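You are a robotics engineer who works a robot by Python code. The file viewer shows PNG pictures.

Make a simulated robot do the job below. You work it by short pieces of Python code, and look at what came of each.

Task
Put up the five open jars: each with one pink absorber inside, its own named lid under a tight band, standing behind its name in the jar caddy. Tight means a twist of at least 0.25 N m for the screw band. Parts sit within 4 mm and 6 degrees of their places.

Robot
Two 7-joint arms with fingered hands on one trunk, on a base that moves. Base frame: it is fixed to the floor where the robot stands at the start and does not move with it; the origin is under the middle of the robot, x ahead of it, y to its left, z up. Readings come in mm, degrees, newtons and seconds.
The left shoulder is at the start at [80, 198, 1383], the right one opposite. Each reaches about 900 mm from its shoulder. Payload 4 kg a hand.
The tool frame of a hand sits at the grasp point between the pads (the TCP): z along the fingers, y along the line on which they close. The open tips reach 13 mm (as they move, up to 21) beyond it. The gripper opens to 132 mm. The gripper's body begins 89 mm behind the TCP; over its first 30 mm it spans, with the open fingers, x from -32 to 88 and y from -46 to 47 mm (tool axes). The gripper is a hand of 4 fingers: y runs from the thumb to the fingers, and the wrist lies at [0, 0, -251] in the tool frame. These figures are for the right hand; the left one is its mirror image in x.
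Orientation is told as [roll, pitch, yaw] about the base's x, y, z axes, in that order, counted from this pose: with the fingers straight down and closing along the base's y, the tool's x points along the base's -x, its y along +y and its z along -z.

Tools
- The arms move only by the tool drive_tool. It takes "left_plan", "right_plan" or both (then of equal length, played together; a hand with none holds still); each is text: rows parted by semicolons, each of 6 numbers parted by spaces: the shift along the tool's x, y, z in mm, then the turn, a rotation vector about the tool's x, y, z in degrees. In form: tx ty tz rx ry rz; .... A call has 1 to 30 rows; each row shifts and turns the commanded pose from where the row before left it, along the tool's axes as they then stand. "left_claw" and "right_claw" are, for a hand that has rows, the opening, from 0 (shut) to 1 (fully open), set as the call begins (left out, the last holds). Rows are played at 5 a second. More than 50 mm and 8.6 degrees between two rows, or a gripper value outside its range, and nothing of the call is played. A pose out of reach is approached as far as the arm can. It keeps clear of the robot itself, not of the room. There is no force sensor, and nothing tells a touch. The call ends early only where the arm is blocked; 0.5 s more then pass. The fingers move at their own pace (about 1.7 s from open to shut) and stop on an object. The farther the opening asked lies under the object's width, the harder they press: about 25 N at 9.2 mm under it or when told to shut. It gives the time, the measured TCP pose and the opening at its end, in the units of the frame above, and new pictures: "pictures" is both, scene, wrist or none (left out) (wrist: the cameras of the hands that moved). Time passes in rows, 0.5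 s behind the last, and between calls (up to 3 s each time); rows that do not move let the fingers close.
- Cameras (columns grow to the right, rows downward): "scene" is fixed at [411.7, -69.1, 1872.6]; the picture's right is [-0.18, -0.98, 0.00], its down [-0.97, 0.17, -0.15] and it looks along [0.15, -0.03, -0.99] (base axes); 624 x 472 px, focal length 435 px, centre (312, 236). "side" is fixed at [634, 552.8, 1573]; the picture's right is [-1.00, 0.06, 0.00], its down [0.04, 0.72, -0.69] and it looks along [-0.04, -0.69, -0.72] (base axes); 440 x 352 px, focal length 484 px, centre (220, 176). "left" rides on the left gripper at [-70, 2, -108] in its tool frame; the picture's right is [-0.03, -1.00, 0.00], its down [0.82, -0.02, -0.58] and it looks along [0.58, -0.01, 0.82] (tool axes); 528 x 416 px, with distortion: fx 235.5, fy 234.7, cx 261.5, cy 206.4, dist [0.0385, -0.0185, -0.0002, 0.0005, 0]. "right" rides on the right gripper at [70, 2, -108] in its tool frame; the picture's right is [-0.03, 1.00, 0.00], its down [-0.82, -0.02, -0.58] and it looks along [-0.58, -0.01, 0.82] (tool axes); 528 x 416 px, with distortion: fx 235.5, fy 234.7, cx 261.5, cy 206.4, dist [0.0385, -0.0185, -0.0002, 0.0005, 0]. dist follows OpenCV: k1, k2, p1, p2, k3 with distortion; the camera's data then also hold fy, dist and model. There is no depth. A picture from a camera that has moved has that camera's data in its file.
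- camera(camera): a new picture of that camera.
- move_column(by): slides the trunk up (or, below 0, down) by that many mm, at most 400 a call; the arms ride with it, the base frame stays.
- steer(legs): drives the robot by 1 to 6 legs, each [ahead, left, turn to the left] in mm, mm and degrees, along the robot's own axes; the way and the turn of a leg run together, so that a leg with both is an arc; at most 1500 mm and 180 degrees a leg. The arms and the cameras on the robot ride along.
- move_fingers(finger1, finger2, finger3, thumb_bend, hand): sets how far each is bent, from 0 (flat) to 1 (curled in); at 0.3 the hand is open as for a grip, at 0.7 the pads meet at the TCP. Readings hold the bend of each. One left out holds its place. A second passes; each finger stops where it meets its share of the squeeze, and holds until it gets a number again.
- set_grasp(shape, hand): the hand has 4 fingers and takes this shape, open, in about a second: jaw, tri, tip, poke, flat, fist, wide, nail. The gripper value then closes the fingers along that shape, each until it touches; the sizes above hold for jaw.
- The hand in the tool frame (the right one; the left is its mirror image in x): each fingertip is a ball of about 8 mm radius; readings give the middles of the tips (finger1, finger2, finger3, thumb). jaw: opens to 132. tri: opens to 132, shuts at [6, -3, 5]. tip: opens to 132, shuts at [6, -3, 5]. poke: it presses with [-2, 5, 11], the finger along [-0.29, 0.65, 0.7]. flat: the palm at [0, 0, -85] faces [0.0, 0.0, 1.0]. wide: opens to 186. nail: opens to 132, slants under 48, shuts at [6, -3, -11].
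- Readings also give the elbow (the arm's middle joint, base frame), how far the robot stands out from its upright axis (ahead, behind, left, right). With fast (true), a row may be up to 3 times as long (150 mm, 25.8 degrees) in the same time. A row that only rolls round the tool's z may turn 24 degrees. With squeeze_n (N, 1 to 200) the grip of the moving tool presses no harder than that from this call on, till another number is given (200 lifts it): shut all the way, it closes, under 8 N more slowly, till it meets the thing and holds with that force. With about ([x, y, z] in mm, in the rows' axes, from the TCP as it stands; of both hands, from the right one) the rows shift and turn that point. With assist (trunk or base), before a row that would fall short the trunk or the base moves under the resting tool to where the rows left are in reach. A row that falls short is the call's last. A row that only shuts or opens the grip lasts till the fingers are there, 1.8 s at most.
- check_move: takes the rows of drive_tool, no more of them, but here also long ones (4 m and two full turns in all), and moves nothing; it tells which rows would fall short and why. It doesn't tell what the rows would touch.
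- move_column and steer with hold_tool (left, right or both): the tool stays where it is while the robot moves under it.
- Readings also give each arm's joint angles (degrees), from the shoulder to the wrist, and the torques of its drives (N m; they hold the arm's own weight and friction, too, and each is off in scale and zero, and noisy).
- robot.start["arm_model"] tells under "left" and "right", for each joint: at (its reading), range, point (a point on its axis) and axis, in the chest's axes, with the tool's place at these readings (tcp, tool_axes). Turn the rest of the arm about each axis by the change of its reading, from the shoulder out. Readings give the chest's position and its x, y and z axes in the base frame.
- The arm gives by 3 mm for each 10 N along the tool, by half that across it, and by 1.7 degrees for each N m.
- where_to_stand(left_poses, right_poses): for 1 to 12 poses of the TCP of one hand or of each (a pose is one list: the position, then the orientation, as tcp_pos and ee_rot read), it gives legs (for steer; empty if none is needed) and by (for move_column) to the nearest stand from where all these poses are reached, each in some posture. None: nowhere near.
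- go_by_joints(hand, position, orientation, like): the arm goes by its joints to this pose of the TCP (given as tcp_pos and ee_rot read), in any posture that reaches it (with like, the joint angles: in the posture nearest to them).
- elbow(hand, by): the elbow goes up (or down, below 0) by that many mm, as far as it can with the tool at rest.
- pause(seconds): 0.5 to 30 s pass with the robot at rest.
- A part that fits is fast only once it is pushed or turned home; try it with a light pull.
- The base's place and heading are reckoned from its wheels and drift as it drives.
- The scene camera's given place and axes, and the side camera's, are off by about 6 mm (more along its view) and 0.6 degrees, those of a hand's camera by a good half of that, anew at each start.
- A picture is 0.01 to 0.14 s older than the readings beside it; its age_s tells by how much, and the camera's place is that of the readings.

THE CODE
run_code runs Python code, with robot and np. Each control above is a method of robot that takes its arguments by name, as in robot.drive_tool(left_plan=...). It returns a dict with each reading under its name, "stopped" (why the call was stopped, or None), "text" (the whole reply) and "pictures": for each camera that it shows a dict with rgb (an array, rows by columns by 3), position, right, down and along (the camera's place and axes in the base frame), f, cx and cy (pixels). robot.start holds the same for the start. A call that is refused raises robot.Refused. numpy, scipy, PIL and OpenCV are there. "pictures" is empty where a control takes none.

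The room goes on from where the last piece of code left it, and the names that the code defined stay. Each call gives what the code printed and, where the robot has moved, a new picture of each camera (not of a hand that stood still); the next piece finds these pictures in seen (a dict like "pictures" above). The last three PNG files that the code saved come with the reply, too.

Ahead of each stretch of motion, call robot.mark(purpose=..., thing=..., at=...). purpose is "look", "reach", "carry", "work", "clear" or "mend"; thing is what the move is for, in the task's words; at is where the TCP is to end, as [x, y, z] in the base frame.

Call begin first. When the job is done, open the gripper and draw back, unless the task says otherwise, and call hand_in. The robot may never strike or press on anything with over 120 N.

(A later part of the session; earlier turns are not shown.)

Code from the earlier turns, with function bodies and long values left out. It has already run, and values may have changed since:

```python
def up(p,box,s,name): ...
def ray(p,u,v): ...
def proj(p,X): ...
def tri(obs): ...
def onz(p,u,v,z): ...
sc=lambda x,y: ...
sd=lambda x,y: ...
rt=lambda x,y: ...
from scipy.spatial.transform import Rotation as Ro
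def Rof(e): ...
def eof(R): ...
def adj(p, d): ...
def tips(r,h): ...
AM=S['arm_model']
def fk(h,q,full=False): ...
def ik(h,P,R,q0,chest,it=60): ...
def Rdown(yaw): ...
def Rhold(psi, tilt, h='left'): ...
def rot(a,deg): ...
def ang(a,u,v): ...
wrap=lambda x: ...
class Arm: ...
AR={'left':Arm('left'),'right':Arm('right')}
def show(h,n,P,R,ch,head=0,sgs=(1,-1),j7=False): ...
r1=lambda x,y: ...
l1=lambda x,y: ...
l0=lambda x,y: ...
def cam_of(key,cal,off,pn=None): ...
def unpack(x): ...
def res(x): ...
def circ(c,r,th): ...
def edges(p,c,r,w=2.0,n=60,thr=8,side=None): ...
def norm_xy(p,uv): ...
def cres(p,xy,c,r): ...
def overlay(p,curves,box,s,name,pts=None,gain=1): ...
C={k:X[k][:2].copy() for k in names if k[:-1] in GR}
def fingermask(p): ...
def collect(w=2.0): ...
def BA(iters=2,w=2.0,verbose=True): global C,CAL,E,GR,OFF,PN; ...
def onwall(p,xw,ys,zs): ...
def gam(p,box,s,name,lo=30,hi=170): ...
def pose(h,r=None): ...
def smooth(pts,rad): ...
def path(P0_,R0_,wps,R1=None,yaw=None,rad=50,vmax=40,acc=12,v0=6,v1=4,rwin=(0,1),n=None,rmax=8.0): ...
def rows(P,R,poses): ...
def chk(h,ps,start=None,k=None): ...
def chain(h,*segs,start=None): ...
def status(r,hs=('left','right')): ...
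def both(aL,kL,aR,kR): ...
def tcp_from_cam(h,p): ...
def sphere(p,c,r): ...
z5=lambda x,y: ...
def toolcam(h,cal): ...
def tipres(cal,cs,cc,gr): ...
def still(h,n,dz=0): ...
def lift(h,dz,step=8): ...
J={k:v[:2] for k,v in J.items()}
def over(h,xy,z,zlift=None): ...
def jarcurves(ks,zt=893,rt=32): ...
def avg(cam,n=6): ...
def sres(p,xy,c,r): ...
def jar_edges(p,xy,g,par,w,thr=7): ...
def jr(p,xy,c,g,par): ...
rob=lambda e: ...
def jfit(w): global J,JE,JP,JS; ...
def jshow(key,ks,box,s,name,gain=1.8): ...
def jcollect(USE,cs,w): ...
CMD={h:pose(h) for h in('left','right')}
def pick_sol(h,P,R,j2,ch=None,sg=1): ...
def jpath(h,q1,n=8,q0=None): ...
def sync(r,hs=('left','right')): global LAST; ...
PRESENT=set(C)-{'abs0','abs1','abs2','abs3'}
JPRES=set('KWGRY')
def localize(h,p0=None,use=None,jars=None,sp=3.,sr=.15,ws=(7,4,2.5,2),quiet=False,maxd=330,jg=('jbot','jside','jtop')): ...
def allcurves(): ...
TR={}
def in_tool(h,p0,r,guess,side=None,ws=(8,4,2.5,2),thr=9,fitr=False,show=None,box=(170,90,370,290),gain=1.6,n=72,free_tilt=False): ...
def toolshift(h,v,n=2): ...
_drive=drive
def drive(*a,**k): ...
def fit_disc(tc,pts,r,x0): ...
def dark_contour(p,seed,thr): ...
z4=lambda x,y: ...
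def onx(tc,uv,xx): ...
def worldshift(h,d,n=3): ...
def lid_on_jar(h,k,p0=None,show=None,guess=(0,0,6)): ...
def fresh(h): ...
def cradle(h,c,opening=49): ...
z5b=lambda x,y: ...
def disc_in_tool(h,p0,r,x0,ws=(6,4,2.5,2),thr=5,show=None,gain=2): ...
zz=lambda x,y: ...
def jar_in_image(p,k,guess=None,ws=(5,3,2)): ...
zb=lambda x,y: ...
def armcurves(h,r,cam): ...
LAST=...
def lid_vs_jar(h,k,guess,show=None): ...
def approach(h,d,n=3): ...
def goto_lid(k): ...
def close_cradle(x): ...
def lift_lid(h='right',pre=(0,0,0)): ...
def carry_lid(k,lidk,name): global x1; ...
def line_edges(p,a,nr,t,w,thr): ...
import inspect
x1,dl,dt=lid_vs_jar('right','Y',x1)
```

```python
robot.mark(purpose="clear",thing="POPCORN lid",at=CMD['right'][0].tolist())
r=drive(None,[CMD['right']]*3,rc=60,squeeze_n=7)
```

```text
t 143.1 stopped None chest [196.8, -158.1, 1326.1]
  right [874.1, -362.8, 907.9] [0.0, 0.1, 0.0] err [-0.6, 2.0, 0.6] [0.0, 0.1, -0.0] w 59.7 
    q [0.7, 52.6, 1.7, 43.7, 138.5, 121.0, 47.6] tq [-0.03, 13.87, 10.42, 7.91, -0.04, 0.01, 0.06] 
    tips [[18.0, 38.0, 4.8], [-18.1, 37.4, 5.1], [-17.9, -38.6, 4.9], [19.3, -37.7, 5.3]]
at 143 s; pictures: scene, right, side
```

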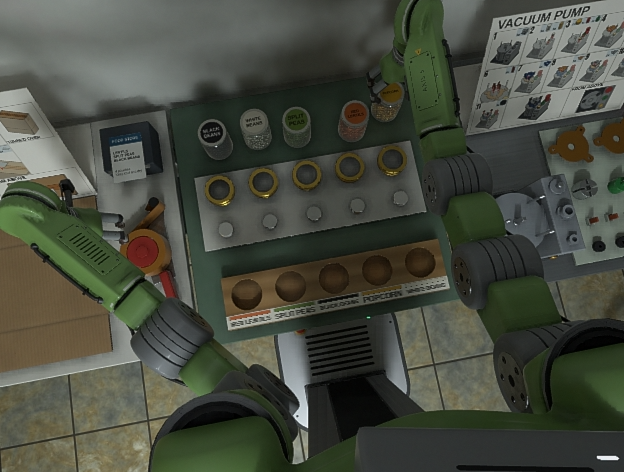

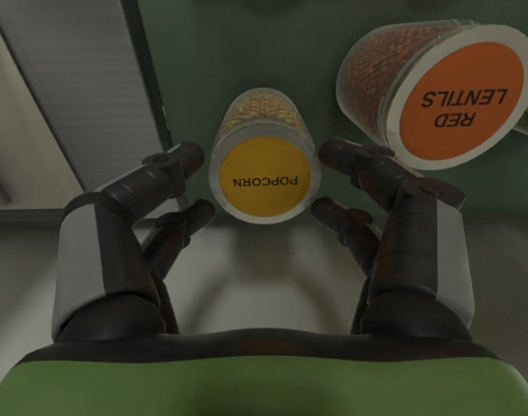

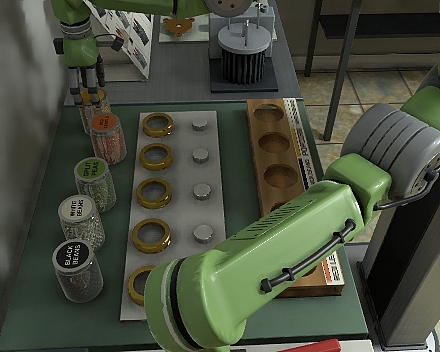

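```python
x1,dl,dt=lid_vs_jar('right','Y',[0,0.5,10,0,0],show='a.png')
print(r['text'])
```

```text
jar Y [ 873.7 -362.2] was [ 873.7 -362.1] [('jbot', 22, np.float64(0.06)), ('jside', 24, np.float64(0.06))]
right disc [-0.1  1.6  9.8 -0.   0.1] res 0.03 72
 tcp [ 873.3 -363.2  907.3] tcp-jar [-0.4 -1.1] lid-jar [-0.3  0.5] lid z 897.6 true-cmd [-1.4  1.6  0.1]
clock: 143.1
left_tcp_pos: [641.1, 336.5, 939.3]
left_ee_rot: [-0.2, 0.0, 0.2]
left_grip_width: 61.2
left_shape: jaw
left_bend: [0.51, 0.51, 0.51, 0.52]
left_fingertips: [[-18.3, 39.6, 6.2], [17.7, 38.7, 6.4], [17.3, -38.4, 4.7], [-18.3, -39.6, 5.9]]
left_joint angles: [39.3, -2.7, 86.1, 16.7, 136.7, 124.5, -172.5]
left_joint torques: [-0.31, 13.2, 11.01, 7.1, 0.09, -0.24, -0.27]
left_elbow: [399.4, 141.4, 1177.0]
right_tcp_pos: [874.1, -362.8, 907.9]
right_ee_rot: [0.0, 0.1, 0.0]
right_grip_width: 59.7
right_shape: jaw
right_bend: [0.52, 0.52, 0.52, 0.52]
right_fingertips: [[18.0, 38.0, 4.8], [-18.1, 37.4, 5.1], [-17.9, -38.6, 4.9], [19.3, -37.7, 5.3]]
right_joint angles: [0.7, 52.6, 1.7, 43.7, 138.5, 121.0, 47.6]
right_joint torques: [-0.03, 13.87, 10.42, 7.91, -0.04, 0.01, 0.06]
right_elbow: [560.8, -362.2, 1154.5]
right joints allow a turn about the tool's z of: [120.0, -220.0]
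trunk travel left (down, up): [-735.0, 105.0]
robot x, y, heading: [197.1, -157.7, -0.1]
stands out: [742.0, 275.0, 564.0, 275.0]
chest position: [196.8, -158.1, 1326.1]
chest axes: [[1.0, -0.0024, -0.003], [0.0024, 1.0, -0.0008], [0.003, 0.0007, 1.0]]
at 143 s; pictures: a.png
```

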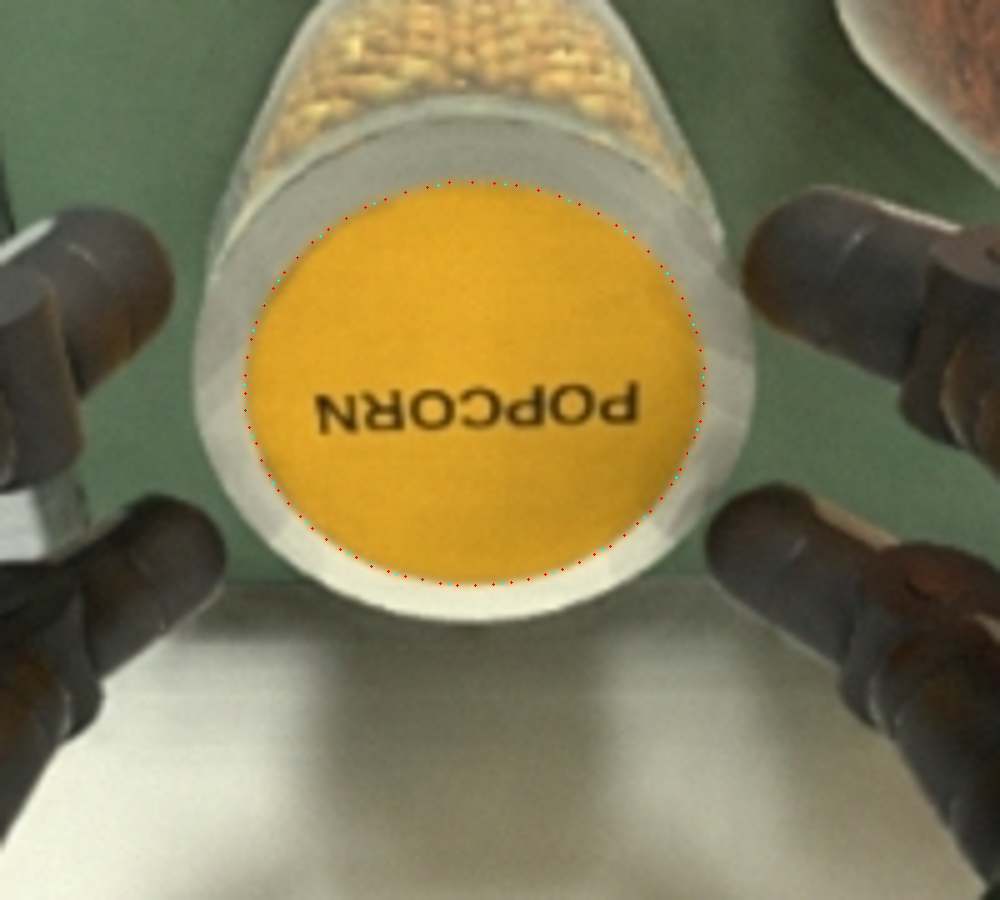

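```python
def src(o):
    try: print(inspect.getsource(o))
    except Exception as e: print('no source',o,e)
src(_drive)
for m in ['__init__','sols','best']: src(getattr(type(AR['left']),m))
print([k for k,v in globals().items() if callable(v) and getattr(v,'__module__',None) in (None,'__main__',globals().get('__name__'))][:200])
for h in ('left','right'):
    print(h,AM[h])
```

```text
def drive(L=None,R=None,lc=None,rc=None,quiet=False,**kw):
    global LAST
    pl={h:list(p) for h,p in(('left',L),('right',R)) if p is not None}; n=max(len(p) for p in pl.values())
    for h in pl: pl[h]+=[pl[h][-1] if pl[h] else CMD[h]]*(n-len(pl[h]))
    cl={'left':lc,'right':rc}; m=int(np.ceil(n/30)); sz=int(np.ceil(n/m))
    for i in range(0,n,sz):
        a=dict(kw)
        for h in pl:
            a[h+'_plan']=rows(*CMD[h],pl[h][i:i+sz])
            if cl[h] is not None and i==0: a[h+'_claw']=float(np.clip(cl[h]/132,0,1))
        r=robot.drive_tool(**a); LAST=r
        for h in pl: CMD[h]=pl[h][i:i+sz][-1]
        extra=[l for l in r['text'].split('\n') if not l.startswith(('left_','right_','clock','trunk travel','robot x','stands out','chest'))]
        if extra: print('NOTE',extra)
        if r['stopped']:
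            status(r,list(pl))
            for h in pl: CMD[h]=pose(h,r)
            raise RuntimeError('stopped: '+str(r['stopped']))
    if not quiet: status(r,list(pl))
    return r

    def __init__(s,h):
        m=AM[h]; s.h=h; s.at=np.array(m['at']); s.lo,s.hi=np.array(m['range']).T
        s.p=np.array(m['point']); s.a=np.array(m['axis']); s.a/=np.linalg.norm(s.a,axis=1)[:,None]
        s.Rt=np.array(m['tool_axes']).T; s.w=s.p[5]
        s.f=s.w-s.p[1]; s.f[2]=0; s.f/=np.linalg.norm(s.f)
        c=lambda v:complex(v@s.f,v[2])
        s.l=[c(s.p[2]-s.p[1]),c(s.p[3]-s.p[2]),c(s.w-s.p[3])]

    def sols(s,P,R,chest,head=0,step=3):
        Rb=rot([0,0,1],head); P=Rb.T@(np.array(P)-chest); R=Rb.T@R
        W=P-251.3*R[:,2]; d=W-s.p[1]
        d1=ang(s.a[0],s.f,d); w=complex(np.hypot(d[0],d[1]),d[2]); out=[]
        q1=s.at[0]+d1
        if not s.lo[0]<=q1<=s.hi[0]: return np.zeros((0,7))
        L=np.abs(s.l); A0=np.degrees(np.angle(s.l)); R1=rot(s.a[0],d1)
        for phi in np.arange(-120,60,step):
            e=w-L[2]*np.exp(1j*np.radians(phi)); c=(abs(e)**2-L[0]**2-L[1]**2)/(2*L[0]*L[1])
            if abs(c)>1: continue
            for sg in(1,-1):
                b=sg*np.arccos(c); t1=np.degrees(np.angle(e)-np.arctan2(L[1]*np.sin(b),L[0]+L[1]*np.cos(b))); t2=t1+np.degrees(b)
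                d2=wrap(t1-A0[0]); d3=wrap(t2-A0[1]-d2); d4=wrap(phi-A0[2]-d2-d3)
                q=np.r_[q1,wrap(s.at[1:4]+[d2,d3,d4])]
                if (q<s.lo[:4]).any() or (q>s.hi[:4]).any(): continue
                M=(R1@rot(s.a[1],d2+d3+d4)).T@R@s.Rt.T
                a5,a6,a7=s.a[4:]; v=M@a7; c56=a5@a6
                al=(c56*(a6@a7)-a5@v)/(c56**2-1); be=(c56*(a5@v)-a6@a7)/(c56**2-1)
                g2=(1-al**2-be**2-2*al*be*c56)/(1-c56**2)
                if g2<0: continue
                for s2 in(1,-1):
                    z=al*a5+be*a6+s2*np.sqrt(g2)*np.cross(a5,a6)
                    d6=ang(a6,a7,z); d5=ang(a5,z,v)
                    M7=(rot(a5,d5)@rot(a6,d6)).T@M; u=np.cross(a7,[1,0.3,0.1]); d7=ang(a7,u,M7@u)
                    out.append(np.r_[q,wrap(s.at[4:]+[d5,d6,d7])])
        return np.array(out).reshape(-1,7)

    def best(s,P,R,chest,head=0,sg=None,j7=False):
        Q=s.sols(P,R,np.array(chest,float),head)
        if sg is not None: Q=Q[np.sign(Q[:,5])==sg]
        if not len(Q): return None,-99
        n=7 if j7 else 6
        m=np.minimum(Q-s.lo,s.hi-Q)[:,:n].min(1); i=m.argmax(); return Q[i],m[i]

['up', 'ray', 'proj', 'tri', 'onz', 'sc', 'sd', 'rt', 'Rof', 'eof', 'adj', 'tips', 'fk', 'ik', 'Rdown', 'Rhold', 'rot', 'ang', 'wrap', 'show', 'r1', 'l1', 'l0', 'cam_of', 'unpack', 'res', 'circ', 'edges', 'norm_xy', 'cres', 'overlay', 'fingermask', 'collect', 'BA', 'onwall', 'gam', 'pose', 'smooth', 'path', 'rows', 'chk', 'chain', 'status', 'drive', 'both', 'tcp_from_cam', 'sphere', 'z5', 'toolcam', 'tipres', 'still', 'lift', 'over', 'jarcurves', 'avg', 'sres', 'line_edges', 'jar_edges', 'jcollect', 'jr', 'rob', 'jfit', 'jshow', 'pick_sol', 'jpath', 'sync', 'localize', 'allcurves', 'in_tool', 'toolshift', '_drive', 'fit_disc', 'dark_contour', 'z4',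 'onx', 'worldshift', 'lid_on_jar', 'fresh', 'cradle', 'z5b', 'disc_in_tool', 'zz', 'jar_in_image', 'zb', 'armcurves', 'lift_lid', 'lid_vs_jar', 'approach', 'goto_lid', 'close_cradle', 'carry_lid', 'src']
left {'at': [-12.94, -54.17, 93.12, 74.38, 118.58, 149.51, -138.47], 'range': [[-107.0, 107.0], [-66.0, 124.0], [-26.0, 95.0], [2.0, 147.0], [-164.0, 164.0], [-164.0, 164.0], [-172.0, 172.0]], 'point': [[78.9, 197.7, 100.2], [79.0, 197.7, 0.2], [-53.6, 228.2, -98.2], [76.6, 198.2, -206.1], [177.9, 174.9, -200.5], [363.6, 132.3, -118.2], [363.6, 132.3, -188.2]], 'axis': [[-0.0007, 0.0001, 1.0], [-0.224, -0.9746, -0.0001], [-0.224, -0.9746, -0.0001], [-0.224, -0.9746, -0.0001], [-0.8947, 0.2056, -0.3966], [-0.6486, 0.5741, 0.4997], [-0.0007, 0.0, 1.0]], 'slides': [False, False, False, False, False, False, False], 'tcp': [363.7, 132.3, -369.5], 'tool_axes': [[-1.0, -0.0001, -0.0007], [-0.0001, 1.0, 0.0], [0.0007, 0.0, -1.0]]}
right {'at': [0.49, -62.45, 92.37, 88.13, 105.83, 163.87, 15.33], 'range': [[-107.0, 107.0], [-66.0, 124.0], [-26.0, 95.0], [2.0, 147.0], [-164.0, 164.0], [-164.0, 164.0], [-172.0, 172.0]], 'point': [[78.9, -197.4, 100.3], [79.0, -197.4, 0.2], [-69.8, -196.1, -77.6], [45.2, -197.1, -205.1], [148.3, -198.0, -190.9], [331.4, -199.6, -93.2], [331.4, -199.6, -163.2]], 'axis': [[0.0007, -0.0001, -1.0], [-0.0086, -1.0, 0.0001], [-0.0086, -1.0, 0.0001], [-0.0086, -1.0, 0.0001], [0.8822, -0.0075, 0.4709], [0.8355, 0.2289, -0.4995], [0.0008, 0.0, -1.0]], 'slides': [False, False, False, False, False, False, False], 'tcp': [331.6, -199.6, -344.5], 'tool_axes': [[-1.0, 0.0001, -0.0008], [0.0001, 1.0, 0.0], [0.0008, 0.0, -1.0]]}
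at 143 s; pictures: none, as the robot has not moved
```

```python
ch=np.array(LAST['chest position'])
def rng(h,P,R,ch=None,sg=None):
    ch=np.array(LAST['chest position']) if ch is None else np.array(ch,float)
    Q=AR[h].sols(P,R,ch,step=1)
    for s_ in ((1,-1) if sg is None else (sg,)):
        q=Q[np.sign(Q[:,5])==s_]; q=q[(np.abs(q[:,4])<=164)&(np.abs(q[:,5])<=164)]
        if not len(q): print('   ',s_,'none'); continue
        q=q[q[:,1].argsort()]; print('   ',s_,[q[i].round().astype(int).tolist() for i in (0,len(q)//2,-1)])
def holdpose(k,psi,h,back=0,z=848,tilt=11):
    R=Rhold(psi,tilt,h); return np.r_[J[k],z]-R[:,2]*(5+back),R
for k,psi in(('R',-35),('R',-45),('Y',-35),('Y',-45)):
    for b in(0,130):
        print(k,psi,b); rng('left',*holdpose(k,psi,'left',b))
for P,psi in(((700,0,900),-35),((720,50,920),-20),((700,150,930),-10)):
    print(P,psi); rng('left',np.array(P,float),Rhold(psi,11,'left'))
for P,yaw in(((730,-238.8,823.5),170),((835,-267,897),215),((874,-362,897),215),((462,63,940),0),((462,63,897),0),((463,-252,940),0),((463,-252,897),0)):
    print('right',P,yaw); rng('right',np.array(P,float),Rdown(yaw),sg=1)
```

```text
R -35 0
    1 [[-25, -4, 49, 19, -40, 21, 116], [-25, -3, 38, 34, -50, 16, 129], [-25, 20, -17, 74, -82, 12, 163]]
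    -1 [[-25, -4, 49, 19, 151, -21, -54], [-25, -3, 38, 34, 139, -16, -43], [-25, 20, -17, 74, 104, -12, -11]]
R -35 130
    1 [[-20, -45, 87, 18, -47, 28, 117], [-20, -41, 65, 46, -65, 20, 141], [-20, 1, -26, 108, -113, 18, -168]]
    -1 [[-20, -45, 87, 18, 147, -28, -49], [-20, -41, 65, 46, 125, -20, -29], [-20, 1, -26, 108, 76, -18, 21]]
R -45 0
    1 [[-19, 0, 44, 19, -72, 34, 136], [-19, 2, 33, 34, -80, 32, 147], [-19, 21, -15, 69, -93, 30, 162]]
    -1 [[-19, 0, 44, 19, 125, -34, -27], [-19, 2, 33, 34, 116, -32, -17], [-19, 21, -15, 69, 102, -30, -2]]
R -45 130
    1 [[-7, -37, 80, 20, -84, 45, 138], [-7, -34, 62, 42, -94, 43, 151], [-7, -10, 6, 88, -111, 43, 173]]
    -1 [[-7, -37, 80, 20, 119, -45, -18], [-7, -34, 62, 42, 108, -43, -6], [-7, -10, 6, 88, 91, -43, 15]]
Y -35 0
    1 [[-33, 29, 12, 19, -11, 21, 89], [-33, 31, 4, 29, -11, 18, 91], [-33, 62, -22, 4, -13, 41, 81]]
    -1 none
Y -35 130
    1 [[-33, -24, 71, 18, -13, 17, 94], [-33, -21, 53, 40, -22, 8, 108], [-33, 13, -23, 94, -156, 6, -117]]
    -1 [[-33, -21, 53, 40, 162, -8, -69], [-33, -14, 33, 59, 97, -3, -6], [-33, 13, -23, 94, 27, -6, 66]]
Y -45 0
    1 [[-28, 35, 5, 20, -50, 29, 119], [-28, 38, 9, 6, -44, 34, 110], [-28, 60, -23, 11, -41, 40, 102]]
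    -1 [[-28, 35, 5, 20, 144, -29, -46], [-28, 38, 9, 6, 153, -34, -53], [-28, 60, -23, 11, 160, -40, -57]]
Y -45 130
    1 [[-22, -19, 66, 19, -70, 30, 138], [-22, -18, 54, 36, -82, 27, 152], [-22, 0, 6, 76, -108, 27, -179]]
    -1 [[-22, -19, 66, 19, 125, -30, -27], [-22, -18, 54, 36, 112, -27, -14], [-22, 0, 6, 76, 86, -27, 14]]
(700, 0, 900) -35
    1 [[25, -56, 95, 23, -104, 68, 135], [25, -48, 65, 58, -112, 68, 150], [25, -19, 6, 101, -121, 70, 164]]
    -1 [[25, -56, 95, 23, 113, -68, -8], [25, -48, 65, 58, 105, -68, 7], [25, -19, 6, 101, 98, -70, 23]]
(720, 50, 920) -20
    1 [[24, -63, 95, 34, -94, 51, 143], [24, -49, 60, 69, -108, 50, 163], [24, -12, -14, 117, -121, 53, 179]]
    -1 [[24, -63, 95, 34, 113, -51, -10], [24, -49, 60, 69, 98, -50, 10], [24, -12, -14, 117, 87, -53, 28]]
(700, 150, 930) -10
    1 [[40, -63, 93, 39, -102, 57, 146], [40, -49, 60, 71, -113, 58, 163], [40, -10, -16, 120, -123, 61, 177]]
    -1 [[40, -63, 93, 39, 109, -57, -3], [40, -49, 60, 71, 98, -58, 14], [40, -10, -16, 120, 89, -61, 30]]
right (730, -238.8, 823.5) 170
    1 [[-14, -1, 69, 19, 147, 105, -99], [-14, 1, 53, 39, 142, 115, -104], [-14, 36, -26, 94, 132, 132, -114]]
right (835, -267, 897) 215
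    1 [[-9, 32, 42, 19, 143, 113, -153], [-9, 33, 49, 6, 146, 106, -150], [-9, 55, -21, 70, 133, 131, -163]]
right (874, -362, 897) 215
    1 [[1, 47, 23, 18, 146, 108, -160], [1, 49, 28, 8, 148, 102, -157], [1, 64, -22, 53, 140, 118, -165]]
right (462, 63, 940) 0
    1 [[-66, -7, 88, 19, 136, 126, 112], [-66, -5, 74, 39, 128, 138, 104], [-66, 6, 45, 67, 107, 162, 83]]
right (462, 63, 897) 0
    1 [[-66, -7, 83, 20, 140, 118, 116], [-66, -4, 66, 42, 133, 131, 109], [-66, 21, 7, 90, 107, 162, 83]]
right (463, -252, 940) 0
    1 [[-29, -66, 79, 101, 118, 150, 57], [-29, -62, 74, 103, 113, 156, 52], [-29, -58, 70, 106, 107, 163, 46]]
right (463, -252, 897) 0
    1 [[-29, -65, 74, 97, 129, 136, 68], [-29, -54, 60, 107, 120, 148, 59], [-29, -44, 46, 115, 107, 163, 46]]
at 143 s; pictures: none, as the robot has not moved
```

```python
def sim(h,ps,q0=None,ch=None,pr=3):
    q=np.array(LAST[h+'_joint angles'] if q0 is None else q0,float); ch=np.array(LAST['chest position'] if ch is None else ch,float); Q=[]
    for i,(P,R) in enumerate(ps):
        q,e=ik(h,P,R,q,ch); Q.append(q)
        if pr and (i%pr==pr-1 or i==len(ps)-1 or e>1):
            pts=fk(h,q,True)[2]+ch; print('  ',i,P.round().astype(int).tolist(),q.round().astype(int).tolist(),'e',round(e,1),'elbow',pts[3].round().astype(int).tolist(),'wrist',pts[5].round().astype(int).tolist())
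    return np.array(Q)
def Rp(psi,tilt,h='left'): return Rhold(psi,tilt,h)
PL,RL=CMD['left']; PR,RR=CMD['right']
wA=np.array([705,30,938.]); RA=Rp(-18,72)
plA=path(PL,RL,[wA],R1=RA,vmax=30,acc=5,v0=3,v1=3)
Ph,Rh=holdpose('R',-35,'left'); Pb,_=holdpose('R',-35,'left',125)
plB=path(wA,RA,[Pb+[0,0,6],Ph],R1=Rh,vmax=30,acc=5,v0=3,v1=2,rad=70,rwin=(0,.6),rmax=7.5)
Q=sim('left',plA); print(len(plA),len(plB)); Q=sim('left',plB,Q[-1],pr=1)
print(chk('left',plA+plB))
tb=np.r_[C['band3'],823.7]
prA=path(PR,RR,[PR+[0,0,28],np.r_[tb[:2]+[15,-15],938],np.r_[tb[:2],880],tb],yaw=130,R1=Rdown(130),rwin=(.03,.85),vmax=30,acc=6,rad=[14,45,25],v0=5,v1=2)
Q=sim('right',prA); print(chk('right',prA))
```

```text
2 [646, 307, 940] [36, -9, 90, 19, 138, 123, -171] e 0.0 elbow [392, 126, 1171] wrist [639, 308, 1191]
   5 [661, 238, 939] [30, -22, 95, 30, 142, 122, -167] e 0.0 elbow [370, 93, 1156] wrist [636, 244, 1189]
   8 [678, 155, 939] [19, -32, 95, 43, 146, 119, -159] e 0.0 elbow [347, 65, 1139] wrist [633, 166, 1186]
   11 [695, 77, 938] [9, -37, 93, 51, 149, 113, -150] e 0.0 elbow [333, 48, 1128] wrist [632, 96, 1181]
   14 [704, 35, 938] [3, -38, 91, 53, 151, 110, -145] e 0.1 elbow [329, 42, 1123] wrist [631, 58, 1177]
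   15 [705, 30, 938] [2, -38, 91, 54, 151, 110, -145] e 0.0 elbow [329, 42, 1122] wrist [631, 54, 1177]
16 18
   0 [706, 25, 937] [2, -39, 90, 55, 153, 108, -144] e 0.0 elbow [324, 41, 1119] wrist [626, 52, 1173]
   1 [707, 15, 934] [2, -41, 89, 59, 156, 104, -142] e 0.0 elbow [314, 41, 1113] wrist [617, 49, 1166]
   2 [708, 1, 930] [1, -44, 86, 63, 161, 97, -140] e 0.0 elbow [300, 40, 1106] wrist [604, 44, 1155]
   3 [711, -18, 925] [0, -38, 69, 79, 164, 96, -139] e 0.0 elbow [288, 39, 1068] wrist [588, 38, 1137]
   4 [713, -41, 919] [-2, -4, 1, 124, 164, 101, -139] e 0.2 elbow [289, 39, 989] wrist [570, 30, 1113]
   5 [716, -65, 913] [-8, -6, -1, 126, 164, 92, -131] e 18.6 elbow [275, 40, 988] wrist [557, 1, 1105]
   6 [719, -88, 907] [-14, -9, -1, 125, 164, 77, -121] e 32.1 elbow [256, 45, 989] wrist [539, -27, 1084]
   7 [721, -112, 900] [-21, -13, -1, 121, 164, 57, -108] e 38.9 elbow [235, 55, 991] wrist [518, -52, 1044]
   8 [724, -136, 894] [-25, -10, -12, 119, 164, 34, -94] e 40.0 elbow [223, 64, 992] wrist [502, -65, 991]
   9 [730, -159, 888] [-26, -2, -26, 116, 164, 13, -82] e 37.7 elbow [229, 63, 993] wrist [500, -72, 945]
   10 [740, -182, 880] [-27, 2, -26, 107, 164, 2, -77] e 32.1 elbow [247, 54, 991] wrist [513, -81, 917]
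   11 [756, -206, 873] [-28, 6, -26, 102, 164, 1, -76] e 27.1 elbow [271, 42, 989] wrist [533, -98, 910]
   12 [776, -225, 866] [-22, 11, -26, 97, 78, -15, 18] e 0.0 elbow [299, 30, 990] wrist [574, -83, 913]
   13 [794, -238, 860] [-23, 14, -24, 90, 83, -13, 12] e 0.1 elbow [321, 20, 992] wrist [592, -97, 908]
   14 [809, -249, 855] [-24, 16, -21, 84, 90, -13, 5] e 0.1 elbow [339, 12, 995] wrist [607, -107, 904]
   15 [820, -256, 852] [-24, 18, -19, 79, 96, -12, -2] e 0.1 elbow [353, 5, 998] wrist [618, -115, 900]
   16 [828, -262, 850] [-25, 19, -18, 76, 102, -12, -8] e 0.0 elbow [362, 0, 1001] wrist [626, -120, 898]
   17 [831, -264, 849] [-25, 20, -17, 74, 104, -12, -10] e 0.2 elbow [367, -2, 1002] wrist [629, -123, 897]
left 34 2 left hand would fall short: row 11, 12, 13, 14, 15, 16, 17 (row 11: joint 5 at its end (1 is at the shoulder); short by 30.0 mm and 9.0 degrees; another posture of the arm reaches the last pose; with assist the robot looks for a place from which the rows are in reach)
left hand would fall short: row 11, 12, 13, 14, 15, 16, 17 (row 11: joint 5 at its end (1 is at the shoulder); short by 30.0 mm and 9.0 degrees; another posture of the arm reaches the last pose; with assist the robot looks for a place from which the rows are in reach)
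left fingertips at the last pose, as now bent (base frame): [[861.0, -237.0, 866.0], [856.0, -233.0, 831.0], [810.0, -297.0, 831.0], [817.0, -301.0, 866.0]]
   2 [864, -356, 935] [0, 48, 8, 48, 132, 131, 28] e 0.0 elbow [559, -356, 1149] wrist [864, -356, 1187]
   5 [829, -326, 936] [-3, 35, 19, 55, 125, 141, 0] e 0.0 elbow [530, -342, 1120] wrist [829, -326, 1188]
   8 [795, -296, 937] [-7, 24, 30, 58, 120, 148, -26] e 0.0 elbow [501, -330, 1105] wrist [795, -296, 1188]
   11 [760, -267, 935] [-10, 14, 41, 59, 118, 151, -49] e 0.0 elbow [471, -320, 1096] wrist [760, -267, 1186]
   14 [736, -245, 905] [-13, 8, 42, 61, 123, 145, -64] e 0.0 elbow [447, -315, 1080] wrist [737, -245, 1156]
   17 [730, -239, 857] [-14, 8, 36, 61, 131, 133, -74] e 0.0 elbow [436, -314, 1064] wrist [730, -239, 1108]
   20 [730, -239, 824] [-14, 9, 31, 61, 136, 125, -70] e 0.0 elbow [433, -315, 1055] wrist [730, -239, 1075]
right 21 1 every row is in reach
every row is in reach
right fingertips at the last pose, as now bent (base frame): [[712.0, -276.0, 818.0], [689.0, -248.0, 818.0], [747.0, -200.0, 818.0], [771.0, -228.0, 818.0]]
at 143 s; pictures: scene, side
```

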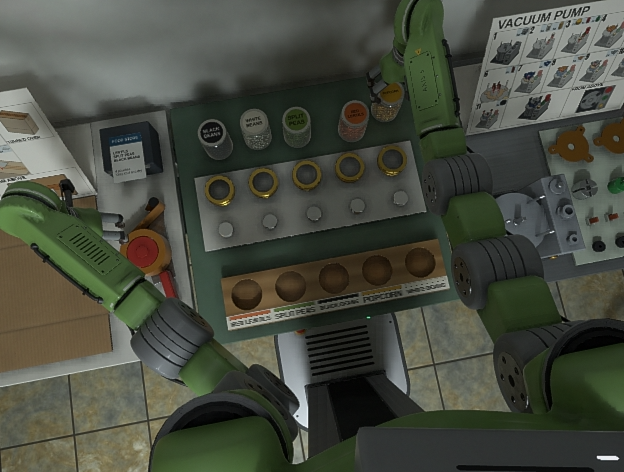

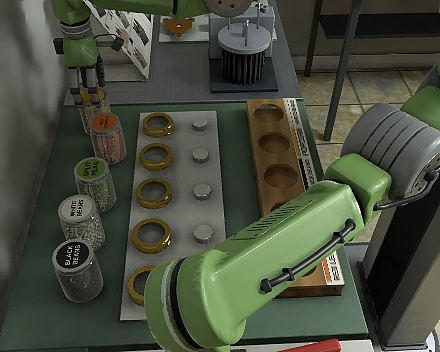

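```python
def resamp(ps,vmax=30,acc=5,v0=3,v1=3,rmax=7.5,n=None):
    """re-time a dense list of poses (first = start) into rows"""
    P=np.array([p for p,_ in ps]); Rs=Ro.from_matrix(np.array([r for _,r in ps]))
    dp=np.linalg.norm(np.diff(P,axis=0),axis=1); dr=np.degrees((Rs[:-1].inv()*Rs[1:]).magnitude())
    ds=np.maximum(np.maximum(dp,dr*vmax/rmax),1e-6); s=np.r_[0,np.cumsum(ds)]; L=s[-1]; g=np.linspace(0,L,600)
    v=np.minimum.reduce([np.full(600,vmax*1.),np.sqrt(v0**2+2*acc*g),np.sqrt(v1**2+2*acc*(L-g))])
    T=np.r_[0,np.cumsum(np.diff(g)/(.5*(v[1:]+v[:-1])))]; N=n or int(np.ceil(T[-1]))
    gs=np.clip(np.interp(np.arange(1,N+1)/N*T[-1],T,g),0,L)
    from scipy.spatial.transform import Slerp
    RR_=Slerp(s,Rs)(gs).as_matrix()
    return [(np.array([np.interp(a,s,P[:,j]) for j in range(3)]),r) for a,r in zip(gs,RR_)]
def jdense(h,qs,n=60,ch=None):
    ch=np.array(LAST['chest position'] if ch is None else ch); Qs=np.array(qs,float)
    if len(Qs)>2:
        from scipy.interpolate import PchipInterpolator
        d=np.r_[0,np.cumsum(np.linalg.norm(np.diff(Qs,axis=0),axis=1))]; Q=PchipInterpolator(d,Qs)(np.linspace(0,d[-1],n))
    else: Q=Qs[0]+(Qs[1]-Qs[0])*np.linspace(0,1,n)[:,None]
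    return [(fk(h,q)[0]+ch,fk(h,q)[1]) for q in Q],Q
def fixends(ps,A=None,B=None):
    out=[]; n=len(ps)
    for i,(P,R) in enumerate(ps):
        t=i/(n-1)
        for E,ref,w in((A,ps[0],1-t),(B,ps[-1],t)):
            if E is not None: P=P+(E[0]-ref[0])*w; R=Ro.from_rotvec(Ro.from_matrix(E[1]@ref[1].T).as_rotvec()*w).as_matrix()@R
        out.append((P,R))
    return out
def hd(R): z=R[:,2]; return round(np.degrees(np.arctan2(z[1],z[0]))),round(np.degrees(np.arcsin(-z[2])))
q0=np.array(LAST['left_joint angles']); Pb2=Pb+[0,0,8]
q1=pick_sol('left',Pb2,Rh,-41,sg=-1); print(q1.round())
ps,Q=jdense('left',[q0,q1],n=16)
for (P,R),q in zip(ps,Q): print(P.round(),hd(R),q.round())
```

```text
[-20. -41.  66.  46. 122. -19. -27.]
[640. 336. 942.] (-36, 90) [  39.   -3.   86.   17.  137.  124. -172.]
[654. 341. 922.] (90, 82) [  35.   -5.   85.   19.  136.  115. -163.]
[672. 342. 908.] (84, 75) [  31.   -8.   83.   21.  135.  105. -153.]
[694. 339. 897.] (77, 68) [  27.  -10.   82.   22.  134.   96. -143.]
[719. 330. 890.] (70, 61) [  23.  -13.   81.   24.  133.   86. -134.]
[746. 314. 886.] (63, 54) [  20.  -16.   80.   26.  132.   77. -124.]
[773. 290. 884.] (55, 47) [  16.  -18.   78.   28.  131.   67. -114.]
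[799. 258. 884.] (47, 41) [  12.  -21.   77.   30.  130.   57. -104.]
[822. 217. 885.] (38, 36) [  8. -23.  76.  32. 129.  48. -95.]
[838. 168. 887.] (29, 31) [  4. -26.  74.  34. 128.  38. -85.]
[848. 113. 888.] (19, 26) [ -0. -29.  73.  36. 127.  29. -75.]
[847.  52. 889.] (9, 22) [ -4. -31.  72.  38. 126.  19. -65.]
[836. -11. 889.] (-1, 18) [ -8. -34.  70.  40. 125.   9. -56.]
[813. -75. 888.] (-12, 15) [-12. -36.  69.  42. 124.  -0. -46.]
[ 778. -137.  885.] (-23, 13) [-16. -39.  68.  44. 123. -10. -36.]
[ 731. -194.  881.] (-35, 11) [-20. -41.  66.  46. 122. -19. -27.]
at 143 s; pictures: none, as the robot has not moved
```

```python
def tryq(h,qs,B=None,A=None,n=13):
    ps,Q=jdense(h,qs,n=n)
    for (P,R),q in zip(ps,Q):
        xup=R[:,0]*(-1 if h=='left' else 1)
        print(P.round(),hd(R),'cam dir',xup.round(2),q.round())
qa=[12,-27,92,42,148,108,-150]
qb=[-8,-47,90,48,152,55,-108]
q1=pick_sol('left',Pb2,Rh,-45,sg=-1); print(q1.round())
tryq('left',[q0,qa,qb,q1],n=17)
```

```text
[-20. -45.  80.  29. 138. -23. -41.]
[640. 336. 942.] (-36, 90) cam dir [1.   0.01 0.  ] [  39.   -3.   86.   17.  137.  124. -172.]
[687. 271. 952.] (7, 84) cam dir [ 0.99 -0.09  0.11] [  31.  -10.   88.   26.  141.  122. -167.]
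[719. 209. 962.] (6, 78) cam dir [ 0.96 -0.17  0.2 ] [  23.  -17.   90.   34.  144.  117. -161.]
[736. 156. 964.] (4, 73) cam dir [ 0.94 -0.22  0.27] [  16.  -23.   92.   40.  147.  112. -155.]
[739. 116. 948.] (4, 71) cam dir [ 0.92 -0.25  0.3 ] [  10.  -29.   92.   43.  148.  106. -148.]
[738.  87. 924.] (8, 69) cam dir [ 0.9  -0.27  0.34] [   5.  -34.   92.   45.  150.   97. -140.]
[739.  65. 904.] (10, 64) cam dir [ 0.87 -0.29  0.39] [   1.  -39.   91.   46.  151.   87. -132.]
[746.  46. 893.] (10, 58) cam dir [ 0.82 -0.31  0.47] [  -3.  -44.   91.   47.  151.   75. -123.]
[760.  27. 895.] (8, 50) cam dir [ 0.75 -0.32  0.58] [  -6.  -46.   90.   48.  152.   63. -114.]
[781.   7. 913.] (5, 42) cam dir [ 0.65 -0.31  0.69] [  -9.  -47.   90.   48.  152.   52. -106.]
[799. -17. 931.] (1, 34) cam dir [ 0.54 -0.29  0.79] [-11. -47.  89.  47. 152.  41. -97.]
[808. -43. 942.] (-3, 27) cam dir [ 0.43 -0.27  0.86] [-13. -47.  88.  46. 150.  31. -88.]
[810. -72. 946.] (-7, 21) cam dir [ 0.33 -0.25  0.91] [-15. -47.  87.  44. 149.  20. -79.]
[ 803. -103.  942.] (-13, 17) cam dir [ 0.24 -0.22  0.95] [-17. -47.  85.  41. 147.   9. -70.]
[ 788. -135.  930.] (-19, 13) cam dir [ 0.18 -0.18  0.97] [-18. -46.  84.  38. 144.  -2. -60.]
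[ 764. -166.  909.] (-27, 11) cam dir [ 0.15 -0.14  0.98] [-19. -46.  82.  34. 142. -12. -51.]
[ 731. -194.  881.] (-35, 11) cam dir [ 0.16 -0.11  0.98] [-20. -45.  80.  29. 138. -23. -41.]
at 143 s; pictures: none, as the robot has not moved
```

```python
def posik(h,P,q,ch,it=40):
    lo,hi=np.array(AM[h]['range']).T; q=np.array(q,float)
    for k in range(it):
        p,r,pts,axs=fk(h,q,True); e=P-ch-p
        if np.linalg.norm(e)<.05: break
        Jm=np.cross(axs[:4],p-pts[:4]).T; free=np.ones(4,bool)
        for _ in range(2):
            Jf=Jm*free; dq=np.degrees(Jf.T@np.linalg.solve(Jf@Jf.T+9*np.eye(3),e))
            free&=~(((q[:4]<=lo[:4]+3)&(dq<0))|((q[:4]>=hi[:4]-3)&(dq>0)))
        q[:4]=np.clip(q[:4]+dq*min(1,10/max(abs(dq).max(),1e-9)),lo[:4]+3,hi[:4]-3)
    return q
def wpath(h,q0,wps,wq,P0=None,rad=60,n=80,ch=None):
    """tcp polyline wps with wrist joints wq (one triple per waypoint)"""
    from scipy.interpolate import PchipInterpolator
    ch=np.array(LAST['chest position'] if ch is None else ch); P0=fk(h,q0)[0]+ch if P0 is None else P0
    pts=np.array([P0]+list(wps),float); S=smooth(pts,rad); s=np.r_[0,np.cumsum(np.linalg.norm(np.diff(S,axis=0),axis=1))]
    d=np.r_[0,np.cumsum(np.linalg.norm(np.diff(pts,axis=0),axis=1))]; f=PchipInterpolator(d/d[-1],np.array([q0[4:]]+list(wq),float))
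    q=np.array(q0,float); ps=[];Q=[]
    for t in np.linspace(0,1,n):
        P=np.array([np.interp(t*s[-1],s,S[:,j]) for j in range(3)]); q[4:]=f(t); q=posik(h,P,q,ch); Q.append(q.copy()); ps.append((P,fk(h,q)[1]))
    return ps,np.array(Q)
def pp(h,ps,Q,k=5):
    ch=np.array(LAST['chest position'])
    for i in list(range(0,len(ps)-1,k))+[len(ps)-1]:
        (P,R),q=ps[i],Q[i]; pts=fk(h,q,True)[2]+ch; print(i,P.round(),hd(R),'cam',(R[:,0]*(-1 if h=='left' else 1)).round(2),q.round(),'elb',pts[3].round(),'wr',pts[5].round())
ps,Q=wpath('left',q0,[[735,150,950],[750,10,950],[735,-130,915],Pb2],[[146,108,-152],[148,62,-112],[135,8,-58],[115,-19,-20]],P0=CMD['left'][0])
pp('left',ps,Q)
```

```text
0 [640. 335. 940.] (-83, 90) cam [1. 0. 0.] [  39.   -3.   86.   17.  137.  124. -172.] elb [ 402.  142. 1175.] wr [ 640.  336. 1191.]
5 [656. 303. 942.] (-54, 88) cam [ 1.   -0.05  0.02] [  36.   -5.   89.   16.  139.  124. -172.] elb [ 402.  131. 1177.] wr [ 651.  311. 1193.]
10 [673. 272. 943.] (-35, 87) cam [ 0.99 -0.1   0.05] [  32.   -8.   92.   16.  141.  122. -169.] elb [ 401.  117. 1178.] wr [ 661.  280. 1194.]
15 [689. 240. 945.] (2, 83) cam [ 0.98 -0.14  0.13] [  28.  -16.   92.   28.  143.  119. -166.] elb [ 386.   97. 1158.] wr [ 657.  239. 1194.]
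20 [705. 208. 947.] (9, 79) cam [ 0.97 -0.18  0.18] [  23.  -21.   92.   34.  144.  116. -161.] elb [ 378.   83. 1149.] wr [ 658.  201. 1194.]
25 [720. 176. 948.] (11, 75) cam [ 0.95 -0.22  0.23] [  18.  -25.   92.   39.  145.  112. -156.] elb [ 370.   70. 1142.] wr [ 658.  164. 1192.]
30 [732. 142. 949.] (12, 72) cam [ 0.93 -0.25  0.28] [  13.  -29.   92.   43.  146.  107. -151.] elb [ 359.   58. 1135.] wr [ 654.  125. 1188.]
35 [739. 107. 950.] (14, 65) cam [ 0.88 -0.3   0.36] [   7.  -36.   92.   51.  147.   98. -143.] elb [ 336.   47. 1126.] wr [ 637.   82. 1178.]
40 [743.  72. 950.] (13, 57) cam [ 0.82 -0.34  0.47] [   0.  -45.   92.   57.  147.   86. -132.] elb [ 305.   40. 1119.] wr [ 610.   40. 1160.]
45 [746.  36. 949.] (10, 49) cam [ 0.73 -0.36  0.58] [  -6.  -52.   92.   61.  148.   72. -121.] elb [ 278.   39. 1117.] wr [ 583.    7. 1138.]
50 [747.   1. 945.] (6, 42) cam [ 0.64 -0.37  0.67] [ -11.  -57.   91.   62.  148.   59. -109.] elb [ 259.   43. 1117.] wr [ 560.  -17. 1113.]
55 [745. -34. 939.] (1, 35) cam [ 0.54 -0.37  0.76] [-16. -60.  90.  61. 146.  46. -97.] elb [ 246.   48. 1115.] wr [ 540.  -36. 1083.]
60 [742. -68. 930.] (-5, 29) cam [ 0.42 -0.36  0.83] [-20. -61.  88.  59. 143.  32. -84.] elb [ 238.   53. 1111.] wr [ 522.  -49. 1051.]
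65 [ 738. -103.  921.] (-12, 23) cam [ 0.31 -0.32  0.89] [-22. -60.  85.  55. 139.  19. -70.] elb [ 238.   55. 1105.] wr [ 511.  -55. 1017.]
70 [ 735. -136.  909.] (-19, 18) cam [ 0.23 -0.25  0.94] [-23. -56.  82.  49. 134.   5. -54.] elb [ 245.   52. 1097.] wr [509. -57. 985.]
75 [ 732. -168.  894.] (-28, 15) cam [ 0.19 -0.18  0.97] [-21. -51.  79.  43. 124.  -8. -36.] elb [ 259.   46. 1089.] wr [517. -55. 958.]
79 [ 731. -194.  881.] (-36, 14) cam [ 0.2  -0.14  0.97] [-20. -45.  76.  38. 115. -19. -20.] elb [ 275.   40. 1083.] wr [532. -52. 942.]
at 143 s; pictures: none, as the robot has not moved
```

```python
def hspheres(h,P,R,w,obj=None):
    S=[]; y=w/2+8; k=max(0,min(26,24*(132-w)/70)); sx=1 if h=='right' else -1
    for a in(-18,18):
        for s in(-1,1):
            t=np.array([a,s*y,5.]); kn=np.array([a,s*(y+k),-36.]); b=np.array([a,s*36,-85.])
            for u in(0,.33,.66): S.append(np.r_[t+(kn-t)*u,8+2*u])
            for u in(0,.25,.5,.75,1): S.append(np.r_[kn+(b-kn)*u,11])
    for a in(-14,17):
        for yy in(-28,0,28):
            for z in(-105,-125): S.append([a,yy,z,18])
    for a in(45,68):
        for yy in(-6,8): S.append([sx*a,yy,-108,21])
    for z in(-165,-190,-215,-240): S.append([0,0,z,46])
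    if obj=='band':
        for t in np.radians(np.arange(0,360,20)): S.append([28*np.cos(t),28*np.sin(t),7,8.6])
    if obj=='jar':
        for z in(10,30,50,62): S.append([0,0,z,35.5])
    S=np.array(S,float); S[:,:3]=S[:,:3]@R.T+P; return S
def aspheres(h,q,ch=None):
    ch=np.array(LAST['chest position'] if ch is None else ch); pts=fk(h,q,True)[2]+ch; S=[]
    for a,b,r0,r1 in((1,2,65,62),(2,3,62,62),(3,4,60,52),(4,5,52,48)):
        for u in np.linspace(0,1,5): S.append(np.r_[pts[a]+(pts[b]-pts[a])*u,r0+(r1-r0)*u])
    return np.array(S)
def sdist(A,B): return (np.linalg.norm(A[:,None,:3]-B[None,:,:3],axis=2)-A[:,None,3]-B[None,:,3]).min()
INCAD={}
def cyls(skip=()):
    o={k:(J[k],35.3,901) for k in JPRES}; o.update({k:(C[k],36.6,825.3) for k in PRESENT if k.startswith('band')})
    o.update({'c'+k:(v,36.6,908) for k,v in INCAD.items()}); o['pump']=(np.array([510,-560.]),75,945); o['tape']=(np.array([600,280.]),60,875)
    return {k:v for k,v in o.items() if k not in skip}
BOXES={'caddy':([395,-412,800],[513,118,836.5]),'tray':([586,-410,800],[776,150,808]),'table':([380,-900,700],[1000,900,801]),'printer':([785,215,800],[915,355,895]),'wall':([1000,-2000,0],[1100,2000,2500]),'easelR':([762,-900,800],[1000,-550,1055]),'easelL':([770,395,800],[1000,900,1055]),'block':([380,-720,800],[640,-630,1005])}
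def odist(S,skip=()):
    o={}
    for k,(c,r,z) in cyls(skip).items():
        dr=np.linalg.norm(S[:,:2]-c,axis=1)-r; dz=S[:,2]-z
        o[k]=(np.where((dr>0)|(dz>0),np.hypot(np.maximum(dr,0),np.maximum(dz,0)),np.maximum(dr,dz))-S[:,3]).min()
    for k,(a,b) in BOXES.items():
        if k not in skip: o[k]=(np.linalg.norm(np.maximum(np.maximum(np.array(a)-S[:,:3],S[:,:3]-np.array(b)),0),axis=1)-S[:,3]).min()
    k=min(o,key=o.get); return k,round(o[k])
def review(L,Rr,wl,wr,ol=None,orr=None,skl=(),skr=(),qL=None,qR=None,pL=None,pR=None,ev=1):
    pl={'left':list(L or []),'right':list(Rr or [])}; n=max(len(p) for p in pl.values()); st={'left':pL or CMD['left'],'right':pR or CMD['right']}
    for h in pl: pl[h]+=[pl[h][-1] if pl[h] else st[h]]*(n-len(pl[h]))
    Q={'left':sim('left',pl['left'],qL,pr=0),'right':sim('right',pl['right'],qR,pr=0)}
    for i in range(n):
        if i%ev and i<n-1: continue
        HL=hspheres('left',*pl['left'][i],wl,ol); HR=hspheres('right',*pl['right'][i],wr,orr); AL=np.r_[HL,aspheres('left',Q['left'][i])]; AR_=np.r_[HR,aspheres('right',Q['right'][i])]
        print(i,'L',pl['left'][i][0].round().astype(int).tolist(),Q['left'][i].round().astype(int).tolist(),odist(AL,skl),'| R',pl['right'][i][0].round().astype(int).tolist(),Q['right'][i].round().astype(int).tolist(),odist(AR_,skr),'| LR',round(sdist(AL,AR_)))
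    return Q['left'][-1],Q['right'][-1]
ps,Q=wpath('left',q0,[[765,150,955],[765,10,950],[738,-125,915],Pb2],[[146,108,-152],[148,62,-112],[135,8,-58],[115,-19,-20]],P0=CMD['left'][0])
iA=int(np.argmin([abs(p[1]-0) for p,_ in ps])); psA=fixends(ps[:iA+1],A=CMD['left'])
tail=fixends(ps[iA:],B=(Pb2,Rh)); S=smooth([p for p,_ in tail[::6]][:-1]+[Pb2,Ph],[10]*(len(tail[::6])-2)+[45])
plA=resamp(psA,vmax=26,acc=4,n=21)
print(len(plA)); qL,qR=review(plA,prA,90,82,skr=('Y','band3','tray'),ev=2)
```

```text
21
0 L [643, 331, 940] [39, -3, 87, 15, 137, 124, -172] ('tape', 52) | R [875, -365, 915] [1, 53, 2, 44, 138, 122, 47] ('R', 12) | LR 265
2 L [653, 315, 942] [37, -4, 88, 16, 138, 124, -172] ('tape', 54) | R [864, -356, 935] [0, 48, 8, 48, 132, 131, 28] ('R', 23) | LR 265
4 L [672, 288, 944] [33, -5, 88, 17, 139, 124, -171] ('tape', 57) | R [841, -336, 936] [-2, 39, 15, 53, 128, 138, 9] ('R', 22) | LR 265
6 L [697, 250, 947] [28, -6, 89, 19, 141, 122, -168] ('tape', 64) | R [818, -316, 936] [-4, 31, 23, 56, 123, 143, -9] ('R', 23) | LR 264
8 L [724, 211, 950] [22, -9, 89, 23, 142, 119, -163] ('printer', 55) | R [795, -296, 937] [-7, 24, 30, 58, 120, 148, -26] ('R', 23) | LR 262
10 L [748, 169, 953] [16, -13, 89, 29, 144, 113, -156] ('printer', 53) | R [771, -276, 937] [-9, 17, 38, 59, 118, 150, -42] ('R', 23) | LR 261
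12 L [762, 123, 954] [9, -22, 90, 38, 146, 105, -148] ('K', 56) | R [750, -257, 929] [-12, 11, 42, 60, 118, 150, -55] ('R', 15) | LR 261
14 L [765, 75, 952] [1, -36, 89, 53, 147, 89, -135] ('K', 65) | R [736, -245, 905] [-13, 8, 42, 61, 123, 145, -64] ('R', 8) | LR 192
16 L [764, 36, 950] [-6, -43, 84, 63, 147, 76, -123] ('W', 57) | R [731, -240, 876] [-14, 7, 39, 61, 128, 137, -74] ('R', 21) | LR 139
18 L [762, 10, 947] [-10, -46, 81, 67, 147, 68, -115] ('W', 59) | R [730, -239, 840] [-14, 8, 33, 61, 134, 129, -72] ('R', 25) | LR 119
20 L [761, -2, 945] [-11, -47, 79, 69, 147, 64, -112] ('K', 61) | R [730, -239, 824] [-14, 9, 31, 61, 136, 125, -70] ('table', 10) | LR 108
at 143 s; pictures: none, as the robot has not moved
```

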